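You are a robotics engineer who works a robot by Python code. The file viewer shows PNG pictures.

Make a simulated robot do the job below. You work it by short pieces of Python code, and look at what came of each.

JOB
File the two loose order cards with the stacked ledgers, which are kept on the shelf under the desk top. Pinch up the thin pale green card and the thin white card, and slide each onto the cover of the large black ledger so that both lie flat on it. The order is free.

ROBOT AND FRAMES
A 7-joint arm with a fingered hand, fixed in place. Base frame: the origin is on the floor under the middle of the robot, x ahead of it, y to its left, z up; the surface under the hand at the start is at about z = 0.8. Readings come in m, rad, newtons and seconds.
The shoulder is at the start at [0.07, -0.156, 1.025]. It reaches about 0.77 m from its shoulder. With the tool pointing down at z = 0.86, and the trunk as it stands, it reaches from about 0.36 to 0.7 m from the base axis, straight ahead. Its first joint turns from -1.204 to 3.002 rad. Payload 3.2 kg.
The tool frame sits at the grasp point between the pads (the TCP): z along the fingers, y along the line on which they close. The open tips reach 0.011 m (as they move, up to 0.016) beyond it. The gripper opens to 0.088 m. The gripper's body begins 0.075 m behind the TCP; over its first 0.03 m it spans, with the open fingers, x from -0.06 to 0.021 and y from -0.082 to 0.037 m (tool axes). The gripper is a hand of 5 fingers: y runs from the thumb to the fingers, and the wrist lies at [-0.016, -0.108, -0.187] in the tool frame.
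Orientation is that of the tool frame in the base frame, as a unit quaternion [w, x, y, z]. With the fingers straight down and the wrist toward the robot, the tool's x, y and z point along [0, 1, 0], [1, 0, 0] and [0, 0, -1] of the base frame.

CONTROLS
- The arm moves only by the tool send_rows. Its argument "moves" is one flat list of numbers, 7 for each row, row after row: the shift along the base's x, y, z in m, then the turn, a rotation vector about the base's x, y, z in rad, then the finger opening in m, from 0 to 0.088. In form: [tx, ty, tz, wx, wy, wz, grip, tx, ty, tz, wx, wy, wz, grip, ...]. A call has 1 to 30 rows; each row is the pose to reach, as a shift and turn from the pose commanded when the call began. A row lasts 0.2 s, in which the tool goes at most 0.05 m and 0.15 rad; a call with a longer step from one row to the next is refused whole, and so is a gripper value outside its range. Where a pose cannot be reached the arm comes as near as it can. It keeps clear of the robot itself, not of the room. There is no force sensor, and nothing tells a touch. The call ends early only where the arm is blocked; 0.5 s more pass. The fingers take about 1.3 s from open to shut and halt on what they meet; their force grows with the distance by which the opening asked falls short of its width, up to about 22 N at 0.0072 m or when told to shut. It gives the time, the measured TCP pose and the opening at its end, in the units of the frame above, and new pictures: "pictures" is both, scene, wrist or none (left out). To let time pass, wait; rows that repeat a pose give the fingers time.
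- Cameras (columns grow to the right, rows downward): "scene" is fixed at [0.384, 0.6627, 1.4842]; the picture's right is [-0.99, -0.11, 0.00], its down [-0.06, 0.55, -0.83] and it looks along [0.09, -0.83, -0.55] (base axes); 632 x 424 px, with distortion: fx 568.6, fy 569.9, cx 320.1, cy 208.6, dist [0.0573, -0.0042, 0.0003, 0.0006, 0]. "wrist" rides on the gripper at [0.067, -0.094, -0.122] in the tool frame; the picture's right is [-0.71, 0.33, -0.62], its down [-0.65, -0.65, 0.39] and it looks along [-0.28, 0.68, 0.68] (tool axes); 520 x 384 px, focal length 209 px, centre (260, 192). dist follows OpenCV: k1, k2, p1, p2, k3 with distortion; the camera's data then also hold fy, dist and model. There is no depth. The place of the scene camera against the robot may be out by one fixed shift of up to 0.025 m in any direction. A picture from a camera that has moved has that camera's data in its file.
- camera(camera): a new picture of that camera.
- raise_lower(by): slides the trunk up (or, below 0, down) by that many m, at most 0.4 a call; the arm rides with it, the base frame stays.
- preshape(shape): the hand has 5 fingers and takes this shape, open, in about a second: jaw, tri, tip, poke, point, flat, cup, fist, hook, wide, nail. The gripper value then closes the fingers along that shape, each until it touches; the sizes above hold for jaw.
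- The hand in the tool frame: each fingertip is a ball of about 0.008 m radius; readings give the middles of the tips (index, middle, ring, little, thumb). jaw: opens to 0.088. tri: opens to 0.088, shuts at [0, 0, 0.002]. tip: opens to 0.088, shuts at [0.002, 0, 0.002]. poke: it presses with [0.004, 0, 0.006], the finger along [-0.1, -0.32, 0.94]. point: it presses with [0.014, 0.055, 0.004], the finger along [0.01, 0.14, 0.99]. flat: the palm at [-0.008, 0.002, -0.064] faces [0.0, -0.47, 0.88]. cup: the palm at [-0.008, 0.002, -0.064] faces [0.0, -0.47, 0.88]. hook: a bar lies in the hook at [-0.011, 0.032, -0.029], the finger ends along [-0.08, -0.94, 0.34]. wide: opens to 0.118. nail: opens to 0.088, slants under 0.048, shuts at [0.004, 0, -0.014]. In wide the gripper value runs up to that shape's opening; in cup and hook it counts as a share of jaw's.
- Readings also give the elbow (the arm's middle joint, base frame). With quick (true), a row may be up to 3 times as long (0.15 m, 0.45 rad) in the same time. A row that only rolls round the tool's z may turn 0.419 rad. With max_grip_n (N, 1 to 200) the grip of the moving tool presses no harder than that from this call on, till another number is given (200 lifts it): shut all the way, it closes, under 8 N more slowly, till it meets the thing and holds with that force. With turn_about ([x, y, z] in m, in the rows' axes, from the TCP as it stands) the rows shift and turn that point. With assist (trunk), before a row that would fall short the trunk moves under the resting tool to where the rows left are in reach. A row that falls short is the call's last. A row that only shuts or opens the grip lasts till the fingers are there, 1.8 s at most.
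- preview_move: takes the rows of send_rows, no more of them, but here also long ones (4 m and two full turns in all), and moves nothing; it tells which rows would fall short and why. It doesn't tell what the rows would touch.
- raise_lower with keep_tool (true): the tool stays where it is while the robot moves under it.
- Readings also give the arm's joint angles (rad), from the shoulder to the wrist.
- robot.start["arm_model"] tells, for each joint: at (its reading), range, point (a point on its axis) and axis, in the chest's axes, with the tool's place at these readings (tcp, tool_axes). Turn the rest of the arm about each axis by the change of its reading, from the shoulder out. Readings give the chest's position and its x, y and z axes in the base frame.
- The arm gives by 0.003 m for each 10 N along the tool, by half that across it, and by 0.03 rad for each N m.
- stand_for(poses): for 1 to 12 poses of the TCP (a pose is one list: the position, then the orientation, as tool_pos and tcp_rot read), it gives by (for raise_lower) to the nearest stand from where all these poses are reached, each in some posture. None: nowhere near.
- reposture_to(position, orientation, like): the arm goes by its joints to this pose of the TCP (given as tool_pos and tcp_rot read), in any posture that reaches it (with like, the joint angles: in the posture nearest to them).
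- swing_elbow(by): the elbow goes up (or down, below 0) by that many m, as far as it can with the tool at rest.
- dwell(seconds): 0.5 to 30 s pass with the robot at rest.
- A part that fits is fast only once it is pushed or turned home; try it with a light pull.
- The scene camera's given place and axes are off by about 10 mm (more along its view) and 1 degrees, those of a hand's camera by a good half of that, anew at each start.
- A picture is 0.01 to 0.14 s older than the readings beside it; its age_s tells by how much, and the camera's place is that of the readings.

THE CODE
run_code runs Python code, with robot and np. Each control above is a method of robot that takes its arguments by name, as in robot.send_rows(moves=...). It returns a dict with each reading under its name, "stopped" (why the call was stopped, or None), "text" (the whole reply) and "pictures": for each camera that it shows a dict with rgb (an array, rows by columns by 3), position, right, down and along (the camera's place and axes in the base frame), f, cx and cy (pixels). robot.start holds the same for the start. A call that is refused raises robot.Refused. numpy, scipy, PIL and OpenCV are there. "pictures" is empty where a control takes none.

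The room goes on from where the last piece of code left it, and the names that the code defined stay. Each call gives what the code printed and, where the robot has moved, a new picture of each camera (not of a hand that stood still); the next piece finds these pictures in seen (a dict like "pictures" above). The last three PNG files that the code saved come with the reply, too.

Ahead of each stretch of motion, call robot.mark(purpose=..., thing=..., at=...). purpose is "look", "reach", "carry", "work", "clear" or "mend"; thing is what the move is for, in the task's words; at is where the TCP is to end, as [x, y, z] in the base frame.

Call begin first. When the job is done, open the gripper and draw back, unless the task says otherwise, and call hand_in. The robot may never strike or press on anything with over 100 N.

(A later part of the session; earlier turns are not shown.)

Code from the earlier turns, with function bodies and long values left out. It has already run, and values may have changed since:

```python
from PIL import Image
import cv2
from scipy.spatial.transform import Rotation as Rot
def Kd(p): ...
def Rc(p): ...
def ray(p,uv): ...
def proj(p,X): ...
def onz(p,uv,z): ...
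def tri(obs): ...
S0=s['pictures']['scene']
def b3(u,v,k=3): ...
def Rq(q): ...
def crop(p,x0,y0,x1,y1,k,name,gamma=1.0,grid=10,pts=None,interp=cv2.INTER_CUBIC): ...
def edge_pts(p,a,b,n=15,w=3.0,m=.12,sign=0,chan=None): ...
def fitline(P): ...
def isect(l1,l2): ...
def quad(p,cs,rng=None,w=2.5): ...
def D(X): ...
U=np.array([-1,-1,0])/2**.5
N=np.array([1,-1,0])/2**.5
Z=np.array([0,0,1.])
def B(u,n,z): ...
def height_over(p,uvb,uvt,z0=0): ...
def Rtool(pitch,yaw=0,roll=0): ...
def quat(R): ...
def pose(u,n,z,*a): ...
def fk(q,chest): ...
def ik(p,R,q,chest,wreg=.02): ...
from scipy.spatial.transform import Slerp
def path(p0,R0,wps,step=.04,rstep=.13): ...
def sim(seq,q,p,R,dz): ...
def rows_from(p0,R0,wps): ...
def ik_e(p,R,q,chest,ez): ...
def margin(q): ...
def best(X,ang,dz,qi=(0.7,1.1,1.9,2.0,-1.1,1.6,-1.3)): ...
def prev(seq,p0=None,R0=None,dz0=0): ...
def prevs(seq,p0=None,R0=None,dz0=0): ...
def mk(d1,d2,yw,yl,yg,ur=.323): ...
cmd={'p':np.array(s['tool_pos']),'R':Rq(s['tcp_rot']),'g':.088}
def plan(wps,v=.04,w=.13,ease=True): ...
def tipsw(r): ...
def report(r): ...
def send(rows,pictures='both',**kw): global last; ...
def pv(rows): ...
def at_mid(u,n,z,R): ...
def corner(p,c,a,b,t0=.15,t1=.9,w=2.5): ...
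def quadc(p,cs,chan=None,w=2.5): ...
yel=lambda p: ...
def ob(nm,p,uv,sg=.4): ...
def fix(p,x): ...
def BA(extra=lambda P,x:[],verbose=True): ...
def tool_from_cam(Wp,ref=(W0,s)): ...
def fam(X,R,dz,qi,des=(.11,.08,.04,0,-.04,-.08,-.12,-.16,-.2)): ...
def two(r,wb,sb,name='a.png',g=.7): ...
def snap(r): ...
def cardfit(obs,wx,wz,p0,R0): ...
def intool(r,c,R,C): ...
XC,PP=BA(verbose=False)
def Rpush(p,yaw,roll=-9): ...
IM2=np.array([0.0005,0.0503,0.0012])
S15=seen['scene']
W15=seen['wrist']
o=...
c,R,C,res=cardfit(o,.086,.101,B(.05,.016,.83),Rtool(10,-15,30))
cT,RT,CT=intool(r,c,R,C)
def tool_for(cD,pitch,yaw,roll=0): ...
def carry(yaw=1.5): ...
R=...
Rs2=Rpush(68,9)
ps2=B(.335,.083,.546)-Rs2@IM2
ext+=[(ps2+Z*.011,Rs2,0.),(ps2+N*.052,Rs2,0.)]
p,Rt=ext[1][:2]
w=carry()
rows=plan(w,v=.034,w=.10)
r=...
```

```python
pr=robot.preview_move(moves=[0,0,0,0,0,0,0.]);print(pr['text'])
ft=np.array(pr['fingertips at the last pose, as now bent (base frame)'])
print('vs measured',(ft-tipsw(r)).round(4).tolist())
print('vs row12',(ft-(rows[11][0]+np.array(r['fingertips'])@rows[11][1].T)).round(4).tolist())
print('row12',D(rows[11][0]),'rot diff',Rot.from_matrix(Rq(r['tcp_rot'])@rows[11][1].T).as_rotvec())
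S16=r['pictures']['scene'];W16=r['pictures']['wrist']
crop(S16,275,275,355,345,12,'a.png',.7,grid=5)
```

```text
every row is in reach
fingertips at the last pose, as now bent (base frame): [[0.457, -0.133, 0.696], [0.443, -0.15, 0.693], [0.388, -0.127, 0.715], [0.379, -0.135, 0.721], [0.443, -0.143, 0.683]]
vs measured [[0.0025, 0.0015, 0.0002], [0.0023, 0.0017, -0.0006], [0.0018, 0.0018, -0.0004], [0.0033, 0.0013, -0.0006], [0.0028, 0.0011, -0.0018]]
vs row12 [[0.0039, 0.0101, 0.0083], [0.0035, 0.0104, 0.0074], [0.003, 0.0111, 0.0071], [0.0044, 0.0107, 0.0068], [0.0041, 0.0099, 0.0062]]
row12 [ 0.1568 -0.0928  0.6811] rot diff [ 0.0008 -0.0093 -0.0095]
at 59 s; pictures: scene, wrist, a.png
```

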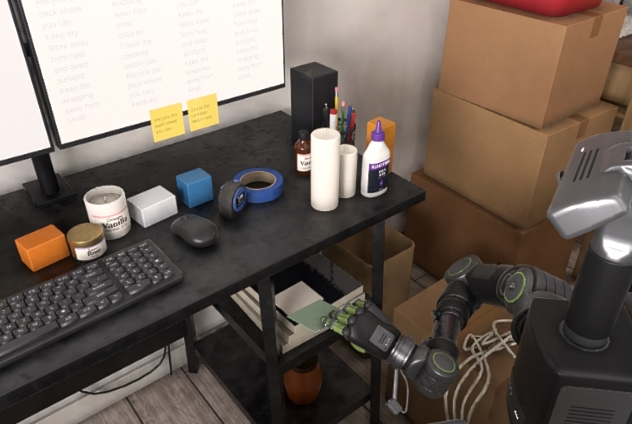

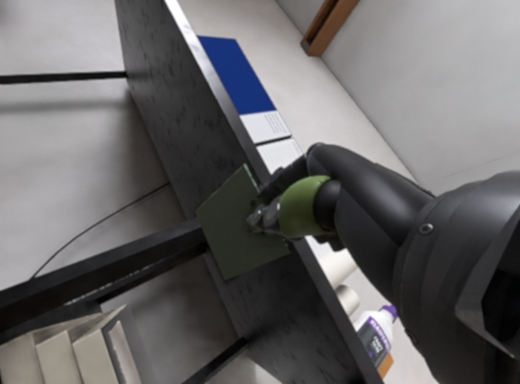

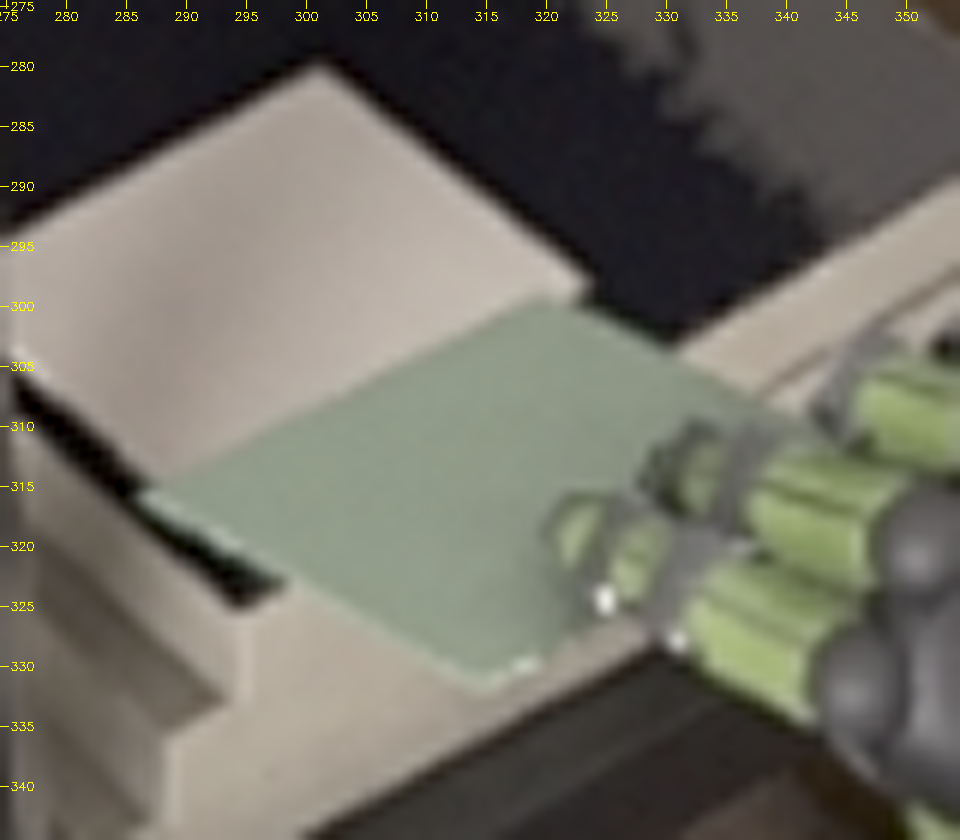

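```python
cmd.update(p=np.array(r['tool_pos'])+(ft-tipsw(r)).mean(0),R=Rq(r['tcp_rot']),g=0.)
o=[(S16,0,(285.6,315.6)),(S16,1,(320.3,298.3)),(S16,3,(315,332.2)),(W16,3,(243.3,163.5)),(W16,2,(290.3,252.3)),(W16,0,(194,211.5)),(W16,1,(224.7,280.3))]
c,R,C,res=cardfit(o,.086,.101,B(.14,-.06,.685),Rtool(10,-2));print(res.round(1),D(c))
cT,RT,CT=intool(r,c,R,C)
print('tips in card frame',((tipsw(r)-c)@R).round(4).tolist())
Sf=fix(S16,XC)
print('white right',D(onz(Sf,(301.2,279.7),.541)),D(onz(Sf,(324.3,298.3),.541)),'ledger right',D(onz(Sf,(362.6,284.5),.540)),D(onz(Sf,(320,253),.540)))
WR=np.array([-0.016,-0.108,-0.187])
def dsh(p,R,dz=0): return np.linalg.norm(p+R@WR-(np.array([.0686,-.1544,.7764])+Z*dz))
print('now',dsh(np.array(r['tool_pos']),Rq(r['tcp_rot'])))
for cD in [(.16,-.04,.63),(.2,-.02,.59),(.26,-.005,.575),(.318,0,.572),(.33,.03,.558),(.335,.081,.538)]: print(cD,dsh(*tool_for(cD,9,1.5)))
for pit in (55,62,68):
  for yw in (-5,9,25):
    Rx=Rpush(pit,yw);px=B(.335,.083,.557)-Rx@IM2;print(pit,yw,round(dsh(px,Rx),3),round(dsh(px,Rx,.04),3))
```

```text
[ 0.5  0.1 -0.3  0.3 -0.5  0.2  0.   0.2  0.   0.   0.1  0.   0.1 -0.1] [ 0.1439 -0.0619  0.6805]
corners D [[0.1023, -0.0126, 0.665], [0.1882, -0.0155, 0.6638], [0.1855, -0.1112, 0.6961], [0.0995, -0.1083, 0.6973]]
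corners tool [[0.0359, 0.021, 0.0916], [-0.0348, -0.0273, 0.0836], [-0.031, -0.0161, -0.0167], [0.0397, 0.0322, -0.0087]]
rot in tool (deg) [ 5.5351 -3.9879 34.4886]
tips in card frame [[0.0081, 0.0037, -0.0364], [-0.0137, 0.0029, -0.0328], [-0.0376, 0.0067, -0.0909], [-0.0504, 0.0122, -0.0947], [-0.009, -0.0074, -0.0355]]
white right [0.2787 0.17   0.541 ] [0.2812 0.0815 0.541 ] ledger right [0.3883 0.0616 0.54  ] [0.3843 0.2254 0.54  ]
now 0.23110582486627593
(0.16, -0.04, 0.63) 0.2777335157404307
(0.2, -0.02, 0.59) 0.2975315795423371
(0.26, -0.005, 0.575) 0.29882284036352813
(0.318, 0, 0.572) 0.29807219852324485
(0.33, 0.03, 0.558) 0.32493432754283186
(0.335, 0.081, 0.538) 0.3696798128786639
55 -5 0.272 0.296
55 9 0.259 0.284
55 25 0.273 0.297
62 -5 0.266 0.287
62 9 0.251 0.274
62 25 0.263 0.285
68 -5 0.266 0.284
68 9 0.251 0.27
68 25 0.26 0.279
at 59 s; pictures: none, as the robot has not moved
```

```python
w=[tool_for(cD,*a)+(0.,) for cD,a in [((.165,-.048,.635),(16,-1)),((.21,-.018,.595),(14,0)),((.275,-.002,.578),(12,1)),((.332,.006,.570),(11,1.5))]]
rows=plan(w,v=.03,w=.08)
print([round(dsh(p,R),3) for p,R,g in rows]); print(D(rows[-1][0]+CT@rows[-1][1].T).round(3).tolist())
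ext=[tool_for((.335,.045,.552),10,1.5)+(0.,),tool_for((.335,.081,.535),9,1.5)+(0.,),(ps2+Z*.011,Rs2,0.),(ps2+N*.052,Rs2,0.)]
if pv(rows+ext):
    r=send(rows)
    two(r,(160,120),(310,260))
```

```text
[np.float64(0.238), np.float64(0.247), np.float64(0.255), np.float64(0.264), np.float64(0.273), np.float64(0.276), np.float64(0.281), np.float64(0.286), np.float64(0.292), np.float64(0.295)]
[[0.288, 0.054, 0.56], [0.374, 0.057, 0.56], [0.376, -0.042, 0.58], [0.29, -0.045, 0.58]]
14 rows: every row is in reach

t 62.4 stopped None w 0.0038 chest [-0.0001, -0.0008, 0.775]
tcp D [ 0.3397 -0.0321  0.5746] cmd D [ 0.3399 -0.0306  0.5738] rot err(U,N,Z) [-0.0046 -0.0072 -0.0006]
tips tool [[0.0083, 0.0141, 0.0023], [-0.0086, 0.0013, 0.0032], [-0.0289, -0.0031, -0.0559], [-0.0424, -0.0053, -0.0604], [0.0005, -0.0047, 0.0008]]
tips D [[0.3246, -0.0307, 0.5813], [0.3456, -0.0275, 0.58], [0.3716, -0.0824, 0.5951], [0.3843, -0.0847, 0.6014], [0.3419, -0.0316, 0.5704]]
q [0.138, 1.669, 1.747, 2.257, -1.391, 1.817, -1.325] elbow D [ 0.5957 -0.1703  0.7712]
at 62 s; pictures: scene, wrist, a.png
```

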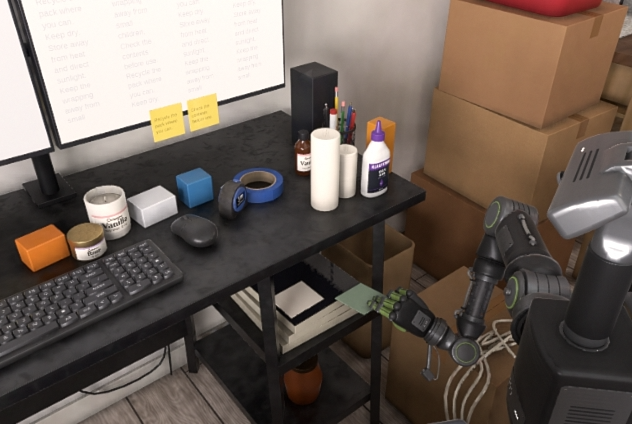

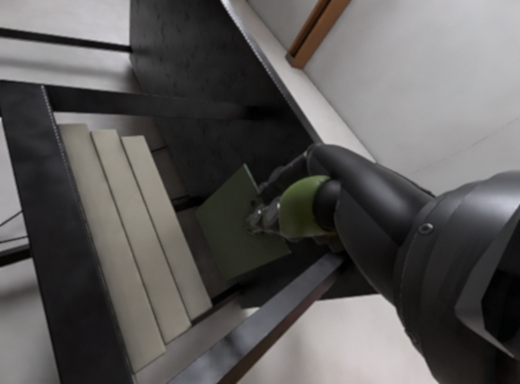

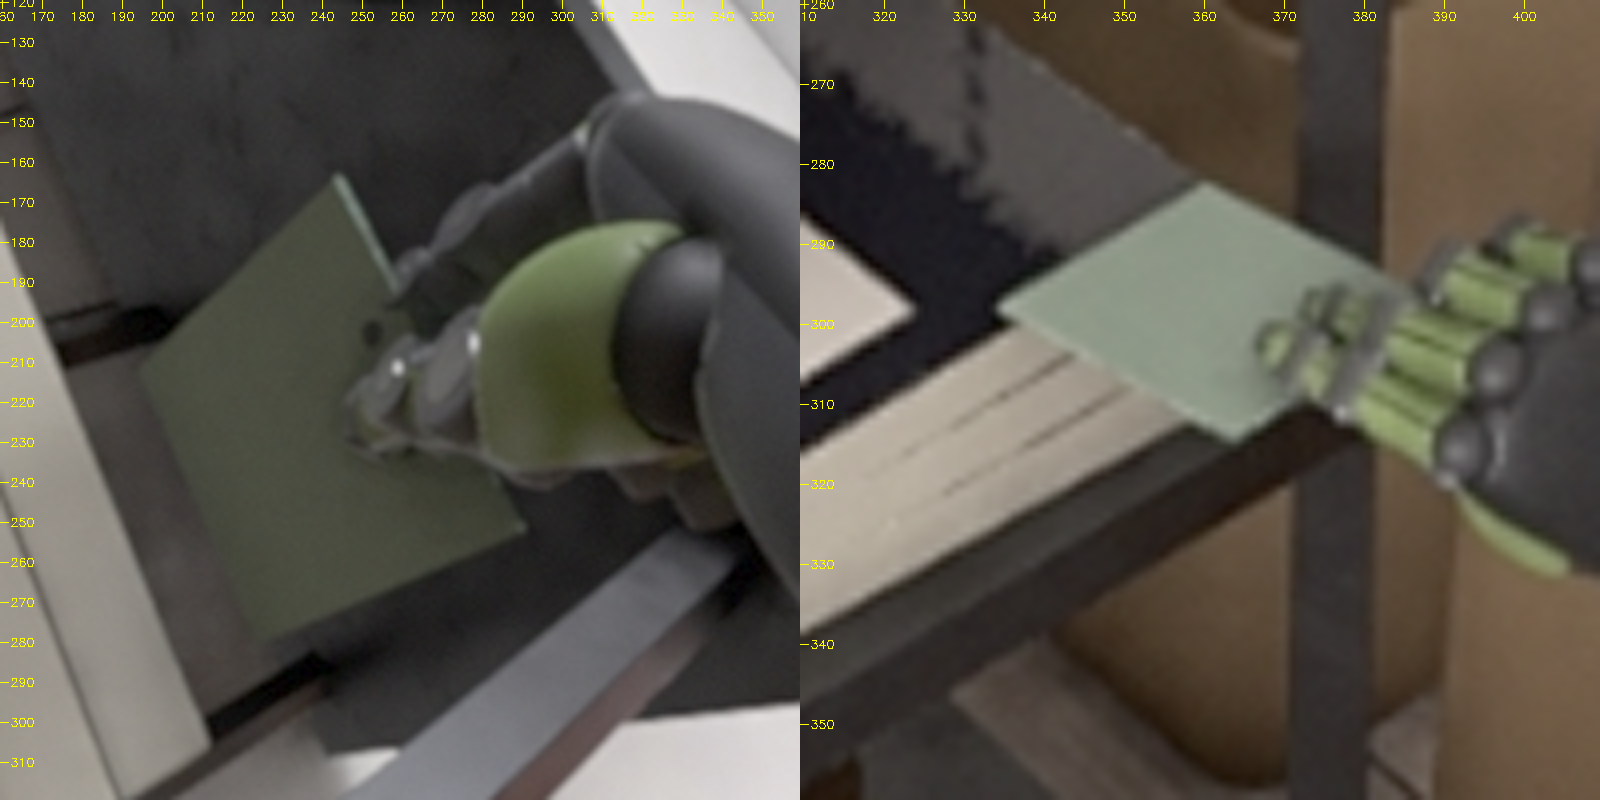

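```python
S17=r['pictures']['scene'];W17=r['pictures']['wrist']
o=[(S17,0,corner(S17,(333.8,298.3),(360.3,282),(363.8,315))),(S17,1,corner(S17,(360.3,282),(333.8,298.3),(382,294))),(S17,3,(363.8,315)),(W17,3,(243.3,163.5)),(W17,2,(290.7,252.3)),(W17,0,(194,211.5)),(W17,1,(224.7,280.3))]
c,R,C,res=cardfit(o,.086,.101,B(.33,0,.57),Rtool(11,1));print(res.round(1),D(c))
cT,RT,CT=intool(r,c,R,C)
print('leg',D(onz(fix(S17,XC),(371.5,301),.4645)),D(onz(fix(S17,XC),(380,305),.4645)))
print('ledger FR',D(tri([(fix(S0,XC),(362.6,284.5)),(fix(W17,XC),(212,306.5))])[0]))
rows=[tool_for(cD,*a)+(0.,) for cD,a in [((.333,.016,.566),(10.5,1.5)),((.3345,.034,.559),(10,1.5)),((.335,.052,.551),(9,1.5)),((.335,.066,.544),(8,1.5)),((.335,.077,.539),(8,1.5)),((.335,.0825,.5362),(8,1.5))]]
for p,R_,g in rows: print(D(p),D(p+CT[:2]@R_.T).round(4).tolist(),'thumb',D(p+R_@np.array(r['fingertips'][4])))
pv(rows)
```

```text
[ 0.2  0.1  0.2 -0.5 -0.  -0.4 -0.1 -0.4 -0.1  0.2 -0.1 -0.1  0.   0.1] [0.3329 0.0052 0.569 ]
corners D [[0.2888, 0.0537, 0.5588], [0.3748, 0.0558, 0.5596], [0.377, -0.0433, 0.5793], [0.2911, -0.0454, 0.5785]]
corners tool [[0.0357, 0.0191, 0.0925], [-0.035, -0.0291, 0.0843], [-0.0311, -0.0178, -0.016], [0.0397, 0.0304, -0.0078]]
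rot in tool (deg) [ 5.5246 -4.0875 34.3997]
leg [0.4241 0.061  0.4645] [0.431  0.0367 0.4645]
ledger FR [0.3906 0.0631 0.5383]
[ 0.3399 -0.0214  0.571 ] [[0.2887, 0.0645, 0.5568], [0.3747, 0.0668, 0.5568]] thumb [ 0.342  -0.0208  0.5668]
[ 0.3414 -0.0034  0.5637] [[0.2902, 0.0826, 0.5502], [0.3762, 0.0848, 0.5502]] thumb [ 0.3435 -0.0028  0.5594]
[0.3419 0.0145 0.555 ] [[0.2907, 0.1007, 0.5431], [0.3767, 0.103, 0.5431]] thumb [0.344  0.0152 0.5508]
[0.3419 0.0285 0.5474] [[0.2907, 0.1149, 0.537], [0.3767, 0.1171, 0.537]] thumb [0.344  0.0292 0.5432]
[0.3419 0.0395 0.5424] [[0.2907, 0.1259, 0.532], [0.3767, 0.1281, 0.532]] thumb [0.344  0.0402 0.5382]
[0.3419 0.045  0.5396] [[0.2907, 0.1314, 0.5292], [0.3767, 0.1336, 0.5292]] thumb [0.344  0.0457 0.5354]
6 rows: every row is in reach
at 62 s; pictures: scene, wrist
```

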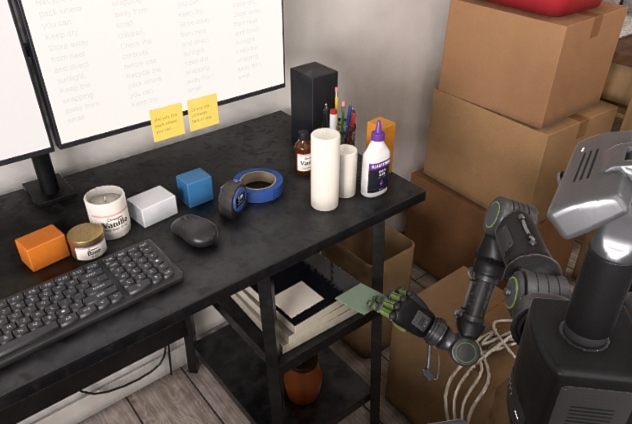

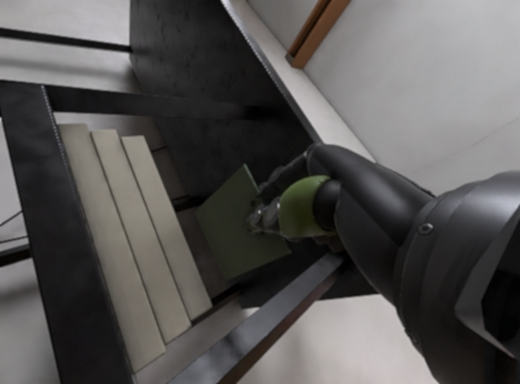

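```python
rows[-1]=(rows[-1][0]-Z*.001+N*.0005,rows[-1][1],0.)
robot.mark(purpose='carry',thing='pale green card',at=[float(x) for x in rows[-1][0]])
r=send(rows)
two(r,(160,120),(290,245))
```

```text
t 64.0 stopped None w 0.0036 chest [-0.0001, -0.0008, 0.7751]
tcp D [0.342  0.0445 0.5381] cmd D [0.3419 0.0455 0.5386] rot err(U,N,Z) [ 0.0007 -0.0024 -0.0012]
tips tool [[0.0078, 0.0141, 0.0014], [-0.0086, 0.0013, 0.0032], [-0.0289, -0.0031, -0.0559], [-0.0424, -0.0053, -0.0604], [-0.0006, -0.0045, 0.0018]]
tips D [[0.3275, 0.0447, 0.5453], [0.3479, 0.0489, 0.5438], [0.374, -0.0068, 0.5555], [0.3869, -0.0094, 0.5615], [0.3448, 0.0465, 0.5346]]
q [0.229, 1.511, 1.78, 1.885, -1.361, 1.689, -1.155] elbow D [ 0.5875 -0.1685  0.7351]
at 64 s; pictures: scene, wrist, a.png
```

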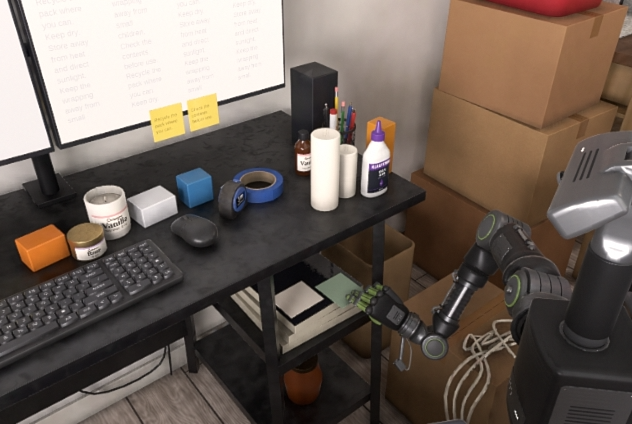

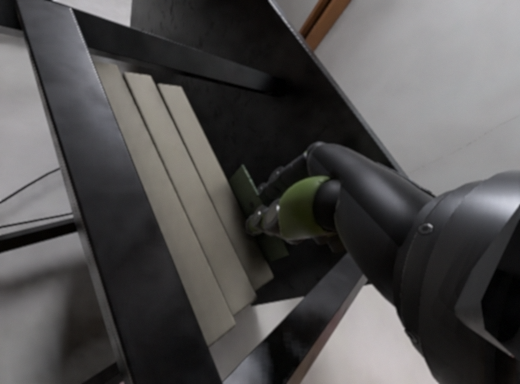

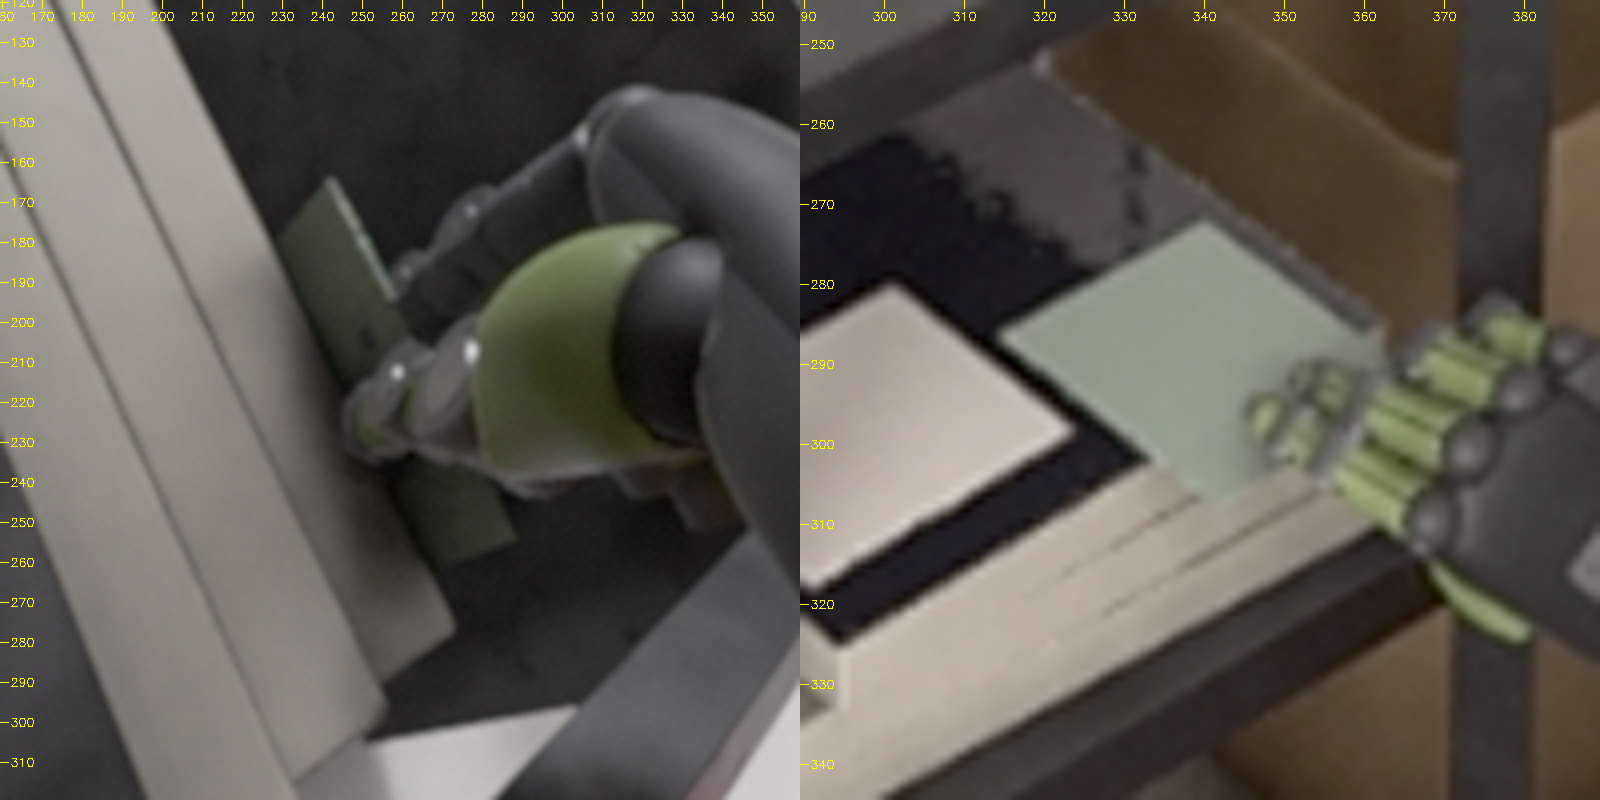

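```python
S18=r['pictures']['scene'];W18=r['pictures']['wrist']
o=[(S18,0,corner(S18,(313.8,286.3),(340.3,271.5),(332,301))),(S18,1,corner(S18,(340.3,271.5),(313.8,286.3),(359,286))),(S18,3,(341.3,307.7)),(W18,3,(242,164.5)),(W18,2,(288.3,254))]
c,R,C,res=cardfit(o,.086,.101,B(.335,.08,.54),Rtool(0,1));print(res.round(1),D(c),D(C).round(4).tolist())
if D(c)[1]>.074 and abs(D(c)[2]-.541)<.004:
    robot.mark(purpose='clear',thing='pale green card',at=[float(x) for x in cmd['p']])
    r=send([(cmd['p'],cmd['R'],.088)])
    two(r,(160,120),(290,245))
```

```text
[ 0.5 -0.3 -0.5  0.2 -0.1  0.1 -0.   0.1  0.1 -0. ] [0.3333 0.0823 0.54  ] [[0.2892, 0.1319, 0.5391], [0.3752, 0.1338, 0.5383], [0.3774, 0.0328, 0.5409], [0.2914, 0.0309, 0.5417]]
t 65.8 stopped None w 0.0854 chest [0.0, -0.0009, 0.7751]
tcp D [0.3427 0.0444 0.5374] cmd D [0.3419 0.0455 0.5386] rot err(U,N,Z) [-0.0027 -0.0041 -0.0023]
tips tool [[0.0098, 0.0469, 0.0002], [-0.0103, 0.0509, 0.0038], [-0.0281, -0.0051, -0.0475], [-0.0419, -0.0069, -0.0522], [0.0005, -0.0533, 0.0028]]
tips D [[0.3082, 0.0429, 0.5706], [0.3219, 0.0492, 0.5849], [0.3741, 0.0013, 0.5523], [0.387, -0.0014, 0.5589], [0.372, 0.0475, 0.4929]]
q [0.229, 1.511, 1.78, 1.887, -1.36, 1.688, -1.155] elbow D [ 0.5875 -0.1685  0.7351]
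at 66 s; pictures: scene, wrist, a.png
```

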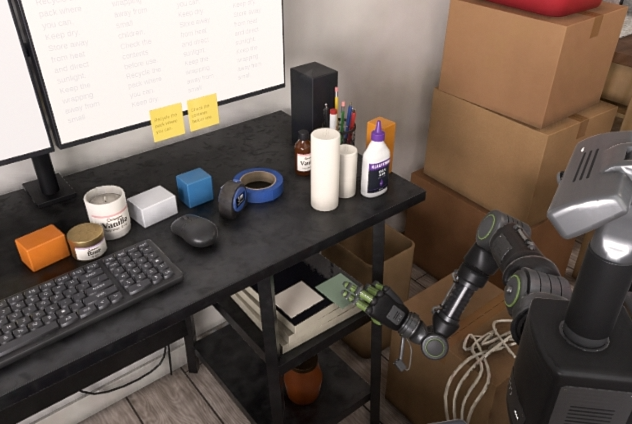

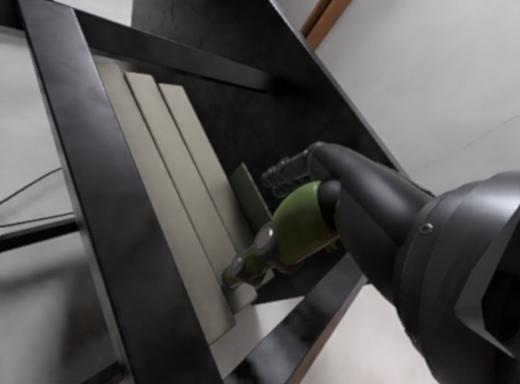

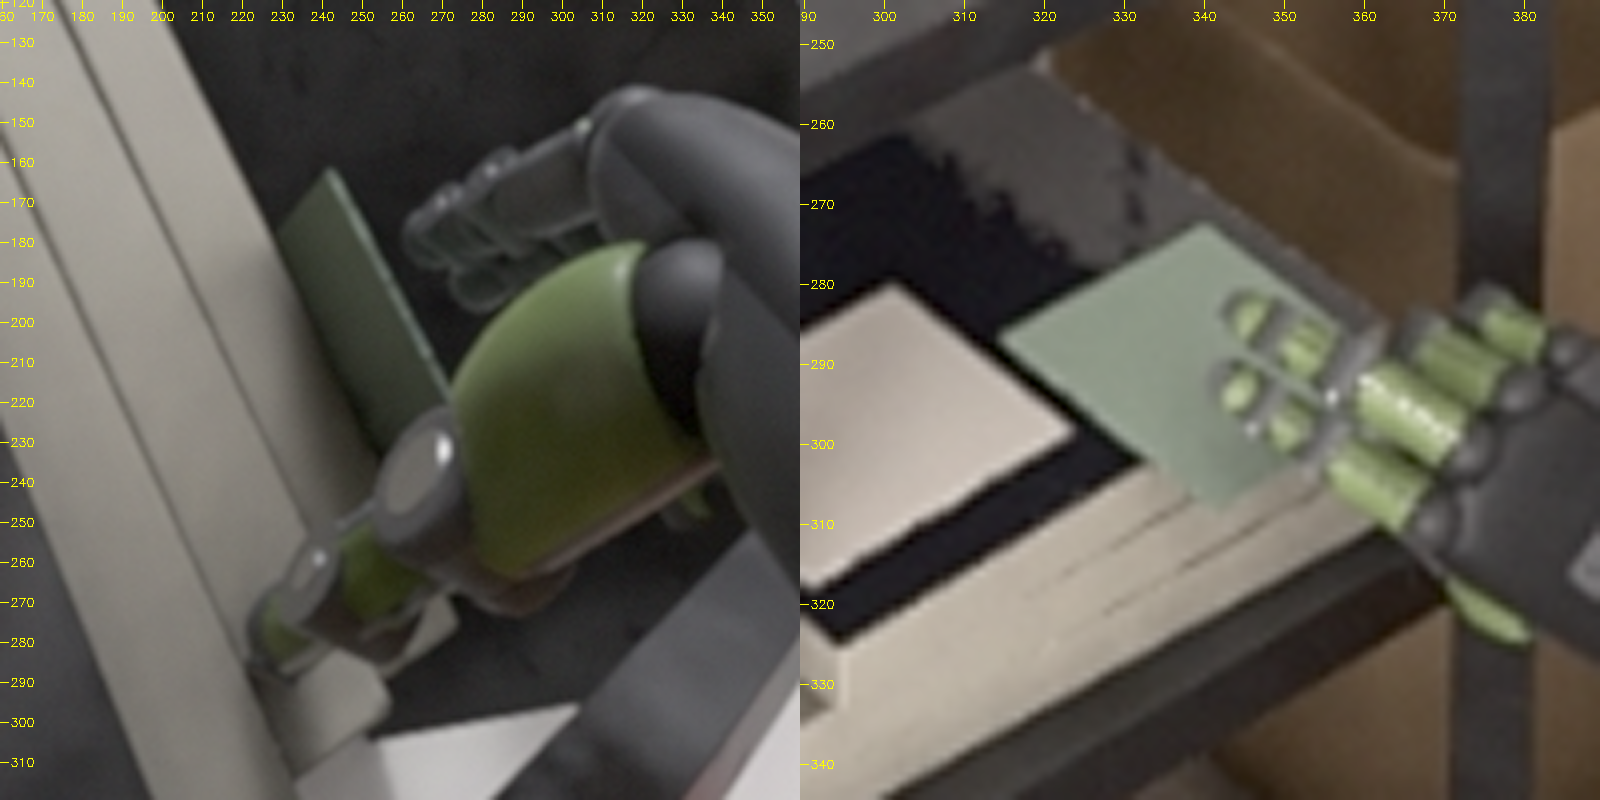

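```python
Rs2=Rpush(66,0); ps2=B(.333,.085,.5460)-Rs2@IM2
R1=cmd['R'].copy(); sl=Slerp([0,1],Rot.from_matrix([R1,Rs2]))
rows=plan([(cmd['p']-N*.005+Z*.004,sl(.15).as_matrix(),.088),(B(.340,.037,.546),sl(.55).as_matrix(),.088),(ps2+Z*.011,Rs2,.088)],w=.135)
probe=np.array([r['fingertips'][0],r['fingertips'][4],[-.029,-.002,-.033],[-.061,0,-.06]])
for p,R_,g in rows: print(round(dsh(p,R_),3),D(p+probe@R_.T).round(3).tolist())
ext=[(ps2,Rs2,.088),(ps2+N*.05,Rs2,.088),(ps2+N*.05+Z*.015,Rs2,.088)]
if pv(rows+ext):
    robot.mark(purpose='reach',thing='pale green card',at=[float(x) for x in ps2])
    r=send(rows)
    two(r,(150,120),(290,245))
```

```text
0.359 [[0.308, 0.045, 0.574], [0.37, 0.042, 0.495], [0.37, 0.015, 0.558], [0.398, -0.007, 0.581]]
0.333 [[0.31, 0.048, 0.577], [0.368, 0.032, 0.497], [0.369, 0.012, 0.563], [0.396, -0.009, 0.587]]
0.311 [[0.311, 0.053, 0.578], [0.365, 0.025, 0.498], [0.367, 0.012, 0.566], [0.395, -0.007, 0.592]]
0.291 [[0.313, 0.058, 0.578], [0.362, 0.017, 0.501], [0.366, 0.012, 0.57], [0.393, -0.006, 0.596]]
0.274 [[0.314, 0.062, 0.578], [0.359, 0.01, 0.504], [0.365, 0.013, 0.573], [0.392, -0.004, 0.6]]
0.262 [[0.316, 0.067, 0.574], [0.355, 0.004, 0.506], [0.364, 0.015, 0.574], [0.39, -0.001, 0.602]]
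0.256 [[0.318, 0.072, 0.569], [0.351, -0.001, 0.507], [0.363, 0.017, 0.573], [0.389, 0.003, 0.602]]
0.254 [[0.321, 0.076, 0.564], [0.346, -0.005, 0.51], [0.362, 0.02, 0.573], [0.389, 0.008, 0.602]]
0.257 [[0.323, 0.08, 0.558], [0.342, -0.008, 0.513], [0.361, 0.022, 0.572], [0.388, 0.012, 0.602]]
0.26 [[0.324, 0.081, 0.555], [0.34, -0.009, 0.514], [0.361, 0.023, 0.571], [0.388, 0.014, 0.602]]
13 rows: every row is in reach

t 68.3 stopped None w 0.087 chest [0.0, -0.0008, 0.7751]
tcp D [0.3373 0.038  0.5371] cmd D [0.3365 0.0386 0.538 ] rot err(U,N,Z) [-0.0033 -0.0042  0.0008]
tips tool [[0.0091, 0.0471, -0.001], [-0.0096, 0.0518, 0.004], [-0.0281, -0.0051, -0.0475], [-0.0419, -0.0069, -0.0522], [0.0005, -0.0533, 0.0028]]
tips D [[0.325, 0.0807, 0.5553], [0.3439, 0.0871, 0.5557], [0.3584, 0.0142, 0.5825], [0.3715, 0.0107, 0.5882], [0.3407, -0.0096, 0.5133]]
q [0.644, 1.761, 2.007, 2.396, 0.211, 1.396, -1.354] elbow D [ 0.6003 -0.1784  0.7984]
at 68 s; pictures: scene, wrist, a.png
```

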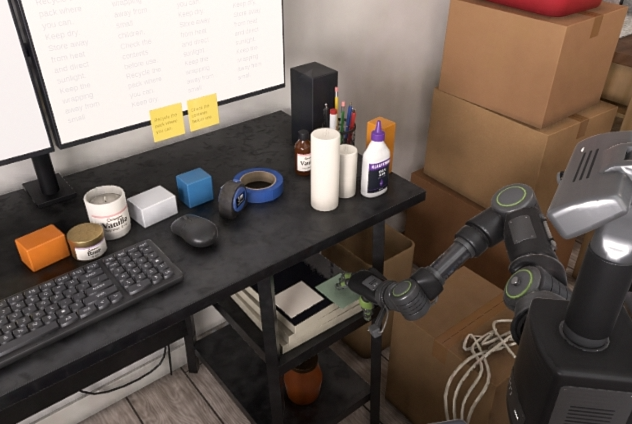

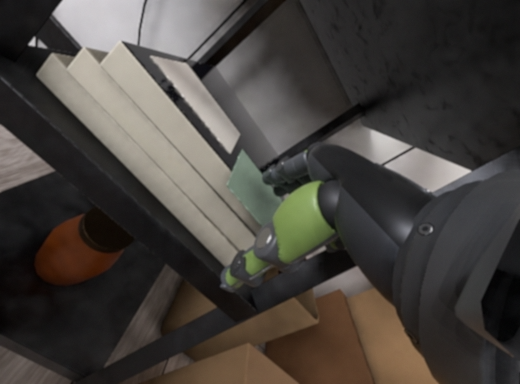

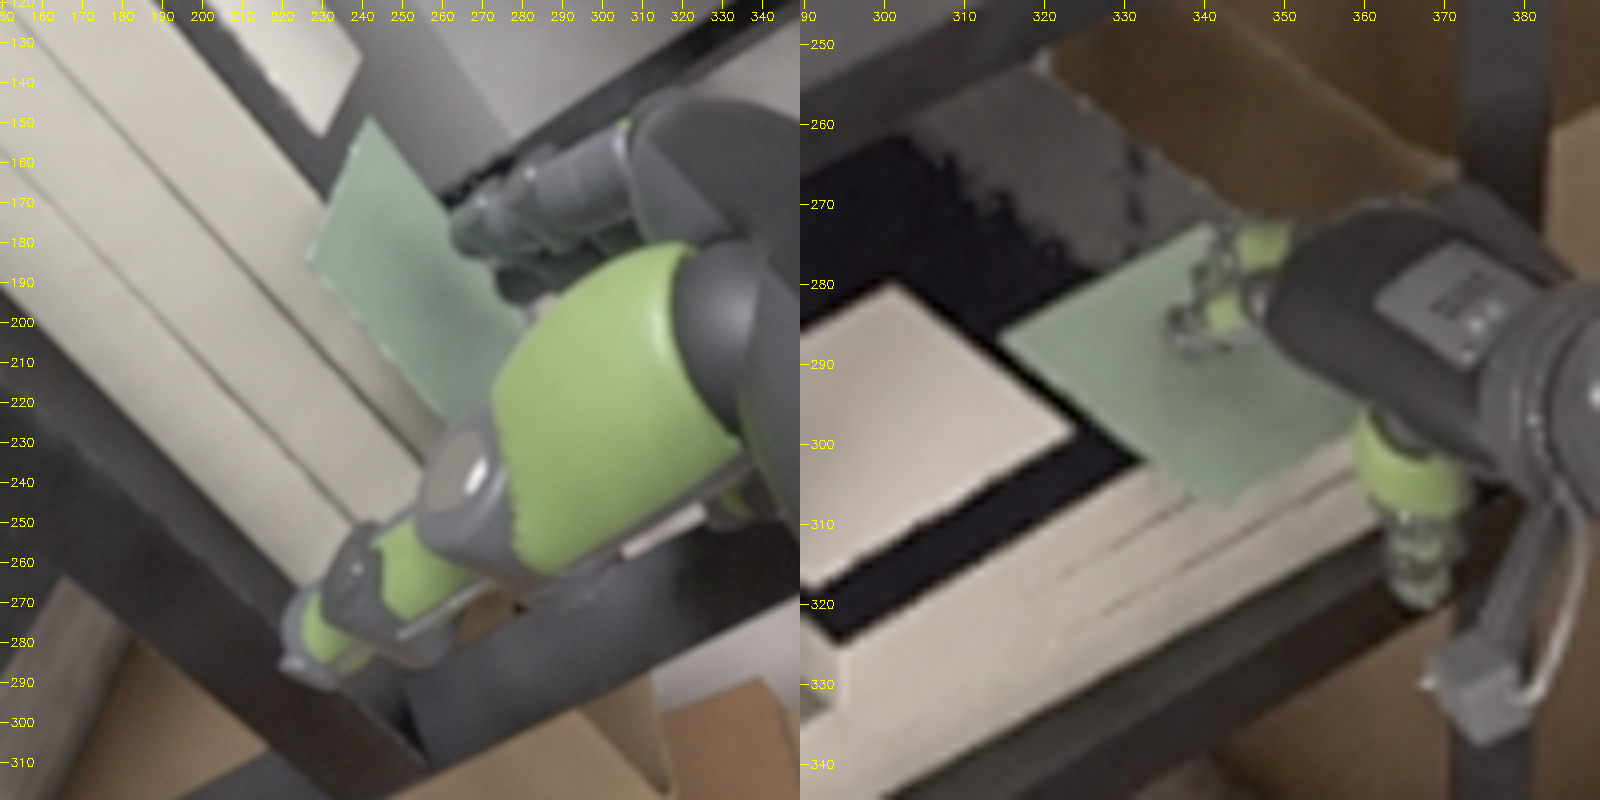

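```python
ps2=cmd['p']-Z*.0097; dv=N-U*.015
rows=[(ps2+Z*.004,Rs2,.088),(ps2,Rs2,.088)]+[(ps2+dv*d,Rs2,.088) for d in (.003,.011,.021,.032,.042,.048,.051)]
if pv(rows):
    robot.mark(purpose='work',thing='pale green card',at=[float(x) for x in rows[-1][0]])
    r=send(rows); two(r,(150,100),(280,240))
```

```text
9 rows: every row is in reach

t 70.4 stopped None w 0.0868 chest [0.0001, -0.0009, 0.775]
tcp D [0.335  0.0885 0.5274] cmd D [0.3358 0.0896 0.5283] rot err(U,N,Z) [-0.0011 -0.0034  0.003 ]
tips tool [[0.0088, 0.0494, -0.0004], [-0.0096, 0.0518, 0.004], [-0.0281, -0.0051, -0.0475], [-0.0419, -0.0069, -0.0522], [0.0005, -0.0533, 0.0028]]
tips D [[0.3229, 0.1335, 0.5461], [0.3416, 0.1375, 0.5461], [0.3562, 0.0647, 0.5727], [0.3693, 0.0612, 0.5784], [0.3386, 0.041, 0.5034]]
q [0.675, 1.684, 2.007, 2.196, 0.222, 1.274, -1.431] elbow D [ 0.5947 -0.1705  0.7837]
at 71 s; pictures: scene, wrist, a.png
```

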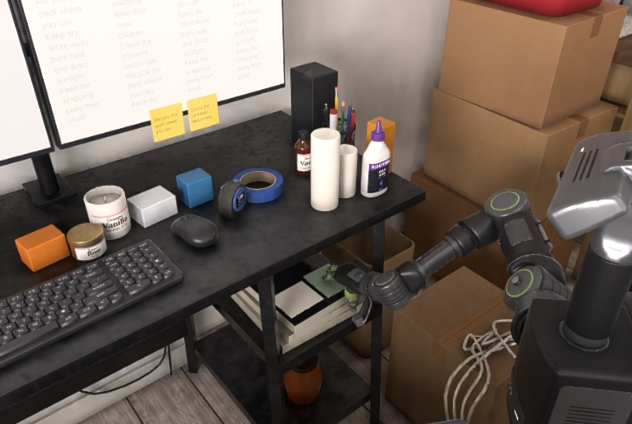

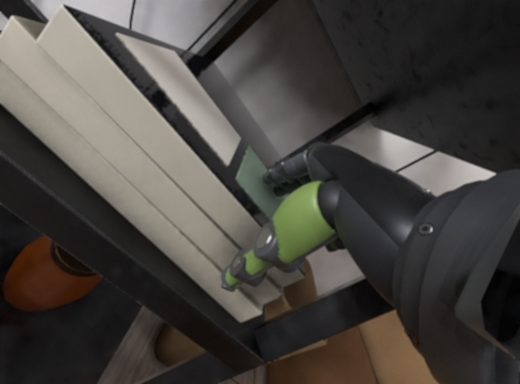

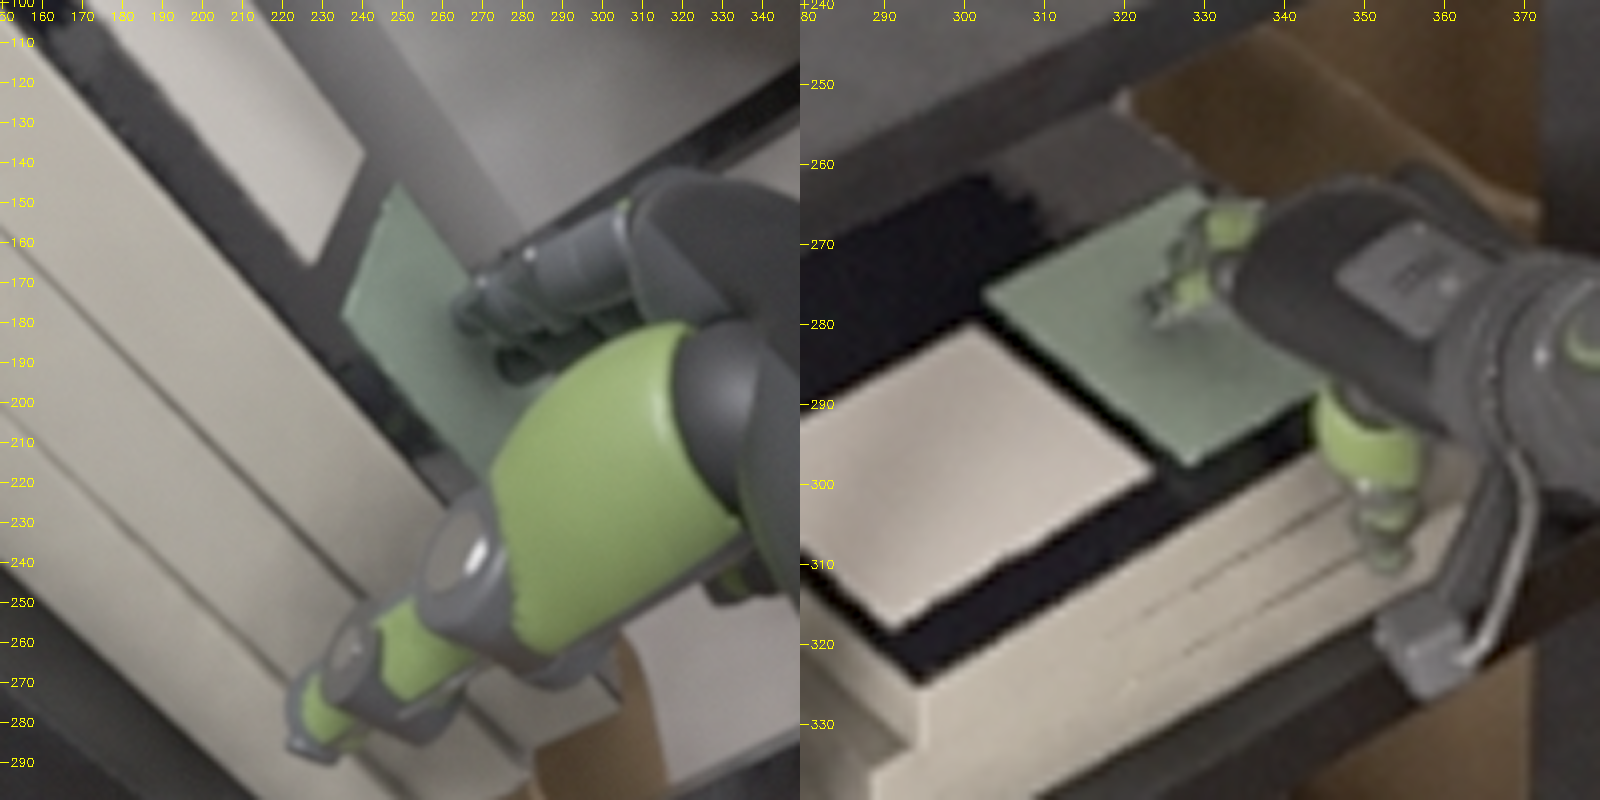

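```python
p0=cmd['p'].copy()
rows=[(p0+Z*.007,Rs2,.088)]
sv=dict(cmd);cmd.update(p=rows[0][0])
rows+=plan([(p0+Z*.016-N*.018,Rs2,.088),(B(.33,.028,.545),Rpush(48,0,-7),.088),(B(.325,-.02,.542),Rpush(30,2,-5),.088),(B(.32,-.065,.54),Rpush(20,4,-4),.088)],v=.03,w=.12)
cmd.update(sv)
for p,R_,g in rows: print(round(dsh(p,R_),3),D(p+np.array(r['fingertips'])[[0,4]]@R_.T).round(3).tolist())
if pv(rows) and min(dsh(p,R_) for p,R_,g in rows)>.245:
    robot.mark(purpose='clear',thing='pale green card',at=[float(x) for x in rows[-1][0]])
    r=send(rows)
    crop(r['pictures']['scene'],230,235,390,365,8,'a.png',.7)
```

```text
0.305 [[0.324, 0.135, 0.554], [0.339, 0.042, 0.511]]
0.289 [[0.324, 0.119, 0.562], [0.339, 0.027, 0.519]]
0.271 [[0.322, 0.101, 0.568], [0.338, 0.013, 0.516]]
0.259 [[0.319, 0.082, 0.573], [0.336, 0.001, 0.511]]
0.254 [[0.317, 0.063, 0.577], [0.334, -0.011, 0.507]]
0.255 [[0.315, 0.042, 0.58], [0.333, -0.023, 0.502]]
0.262 [[0.313, 0.021, 0.583], [0.331, -0.035, 0.498]]
0.273 [[0.311, -0.003, 0.584], [0.329, -0.049, 0.494]]
0.286 [[0.308, -0.036, 0.586], [0.326, -0.071, 0.49]]
0.292 [[0.307, -0.049, 0.586], [0.324, -0.08, 0.489]]
10 rows: every row is in reach

t 73.1 stopped None w 0.0868 chest [-0.0001, -0.0007, 0.7753]
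tcp D [ 0.3194 -0.0644  0.5399] cmd D [ 0.32  -0.065  0.54 ] rot err(U,N,Z) [-0.0031 -0.0051 -0.001 ]
tips tool [[0.0088, 0.0494, -0.0004], [-0.0096, 0.0518, 0.004], [-0.0281, -0.0051, -0.0475], [-0.0419, -0.0069, -0.0522], [0.0005, -0.0533, 0.0028]]
tips D [[0.306, -0.0486, 0.5856], [0.3239, -0.0424, 0.5877], [0.3497, -0.1088, 0.5536], [0.3638, -0.1128, 0.5545], [0.3238, -0.0799, 0.489]]
q [-0.054, 1.288, 2.0, 2.257, -1.241, 2.011, -1.18] elbow D [ 0.5812 -0.1829  0.6805]
at 73 s; pictures: scene, wrist, a.png
```

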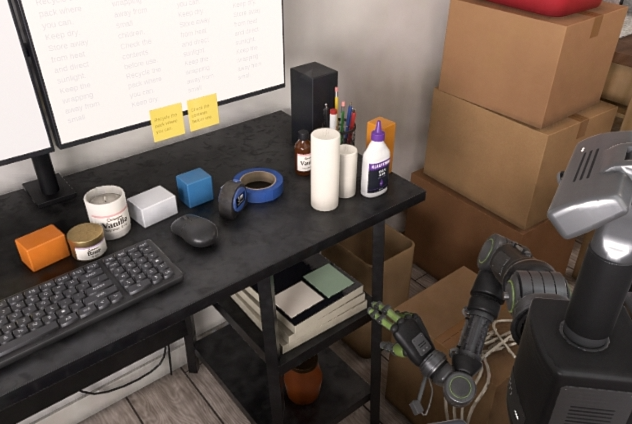

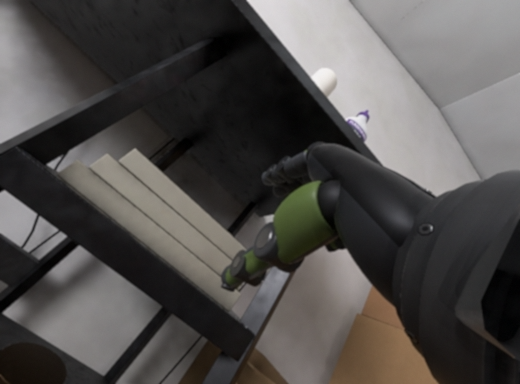

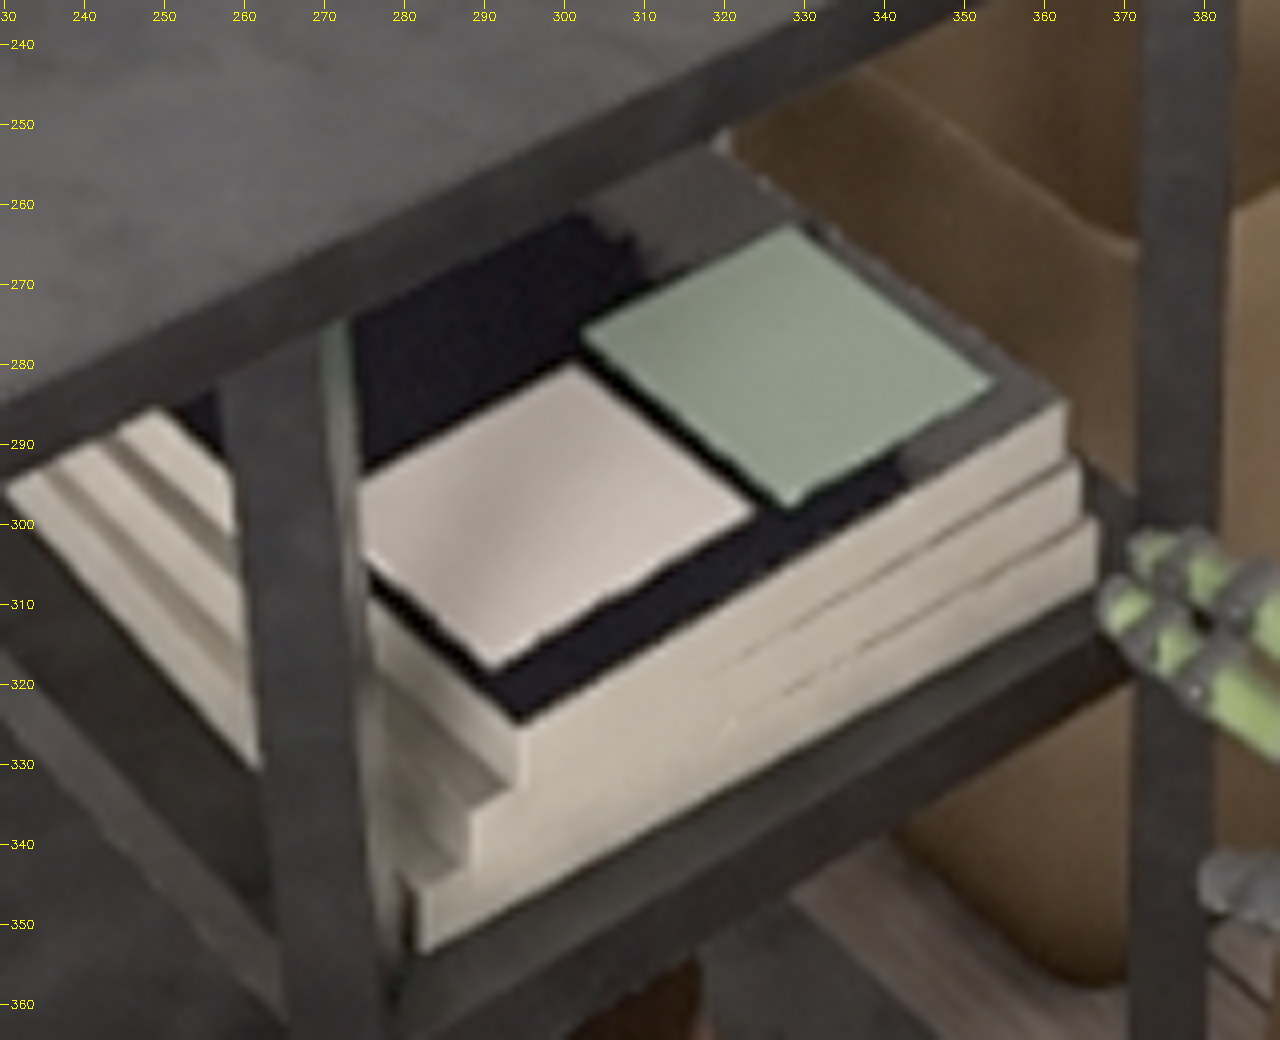

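```python
SF=seen['scene'];Sf=fix(SF,XC)
g=D([onz(Sf,u,.541) for u in quadc(SF,[(301.8,276.3),(328.3,262.2),(354,282.3),(328,298.2)],w=2)]);print('green',g.round(4).tolist(),[round(float(np.linalg.norm(g[i]-g[i-1])),4) for i in range(4)])
print('white',D([onz(Sf,u,.541) for u in[(301.2,279.7),(324.3,298.3),(291,318.5)]]).round(4).tolist())
for nm,c_,a_,b_ in[('FL',(294.6,325.2),(278,311),(340,297.5)),('FR',(362.6,284.5),(345,294.7),(345,271.5))]:
    print(nm,corner(S0,c_,a_,b_,w=1.5),corner(SF,c_,a_,b_,w=1.5),D(onz(Sf,c_,.54)))
A=S0['rgb'].astype(float);Bi=SF['rgb'].astype(float);Bi*=A[:200,:300].mean((0,1))/Bi[:200,:300].mean((0,1))
d=np.abs(cv2.GaussianBlur(A-Bi,(3,3),0)).max(2)
Image.fromarray(np.clip(d*3,0,255).astype(np.uint8)).resize((1264,848)).save('a.png')
```

```text
green [[0.2882, 0.1798, 0.541], [0.3744, 0.1792, 0.541], [0.3755, 0.0794, 0.541], [0.289, 0.0781, 0.541]] [0.1017, 0.0861, 0.0998, 0.0865]
white [[0.2787, 0.17, 0.541], [0.2812, 0.0815, 0.541], [0.1781, 0.0772, 0.541]]
FL [294.4049 325.7579] [294.3919 325.7548] [0.1725 0.0558 0.54  ]
FR [362.93   284.3141] [362.9505 284.2873] [0.3883 0.0616 0.54  ]
at 73 s; pictures: a.png
```

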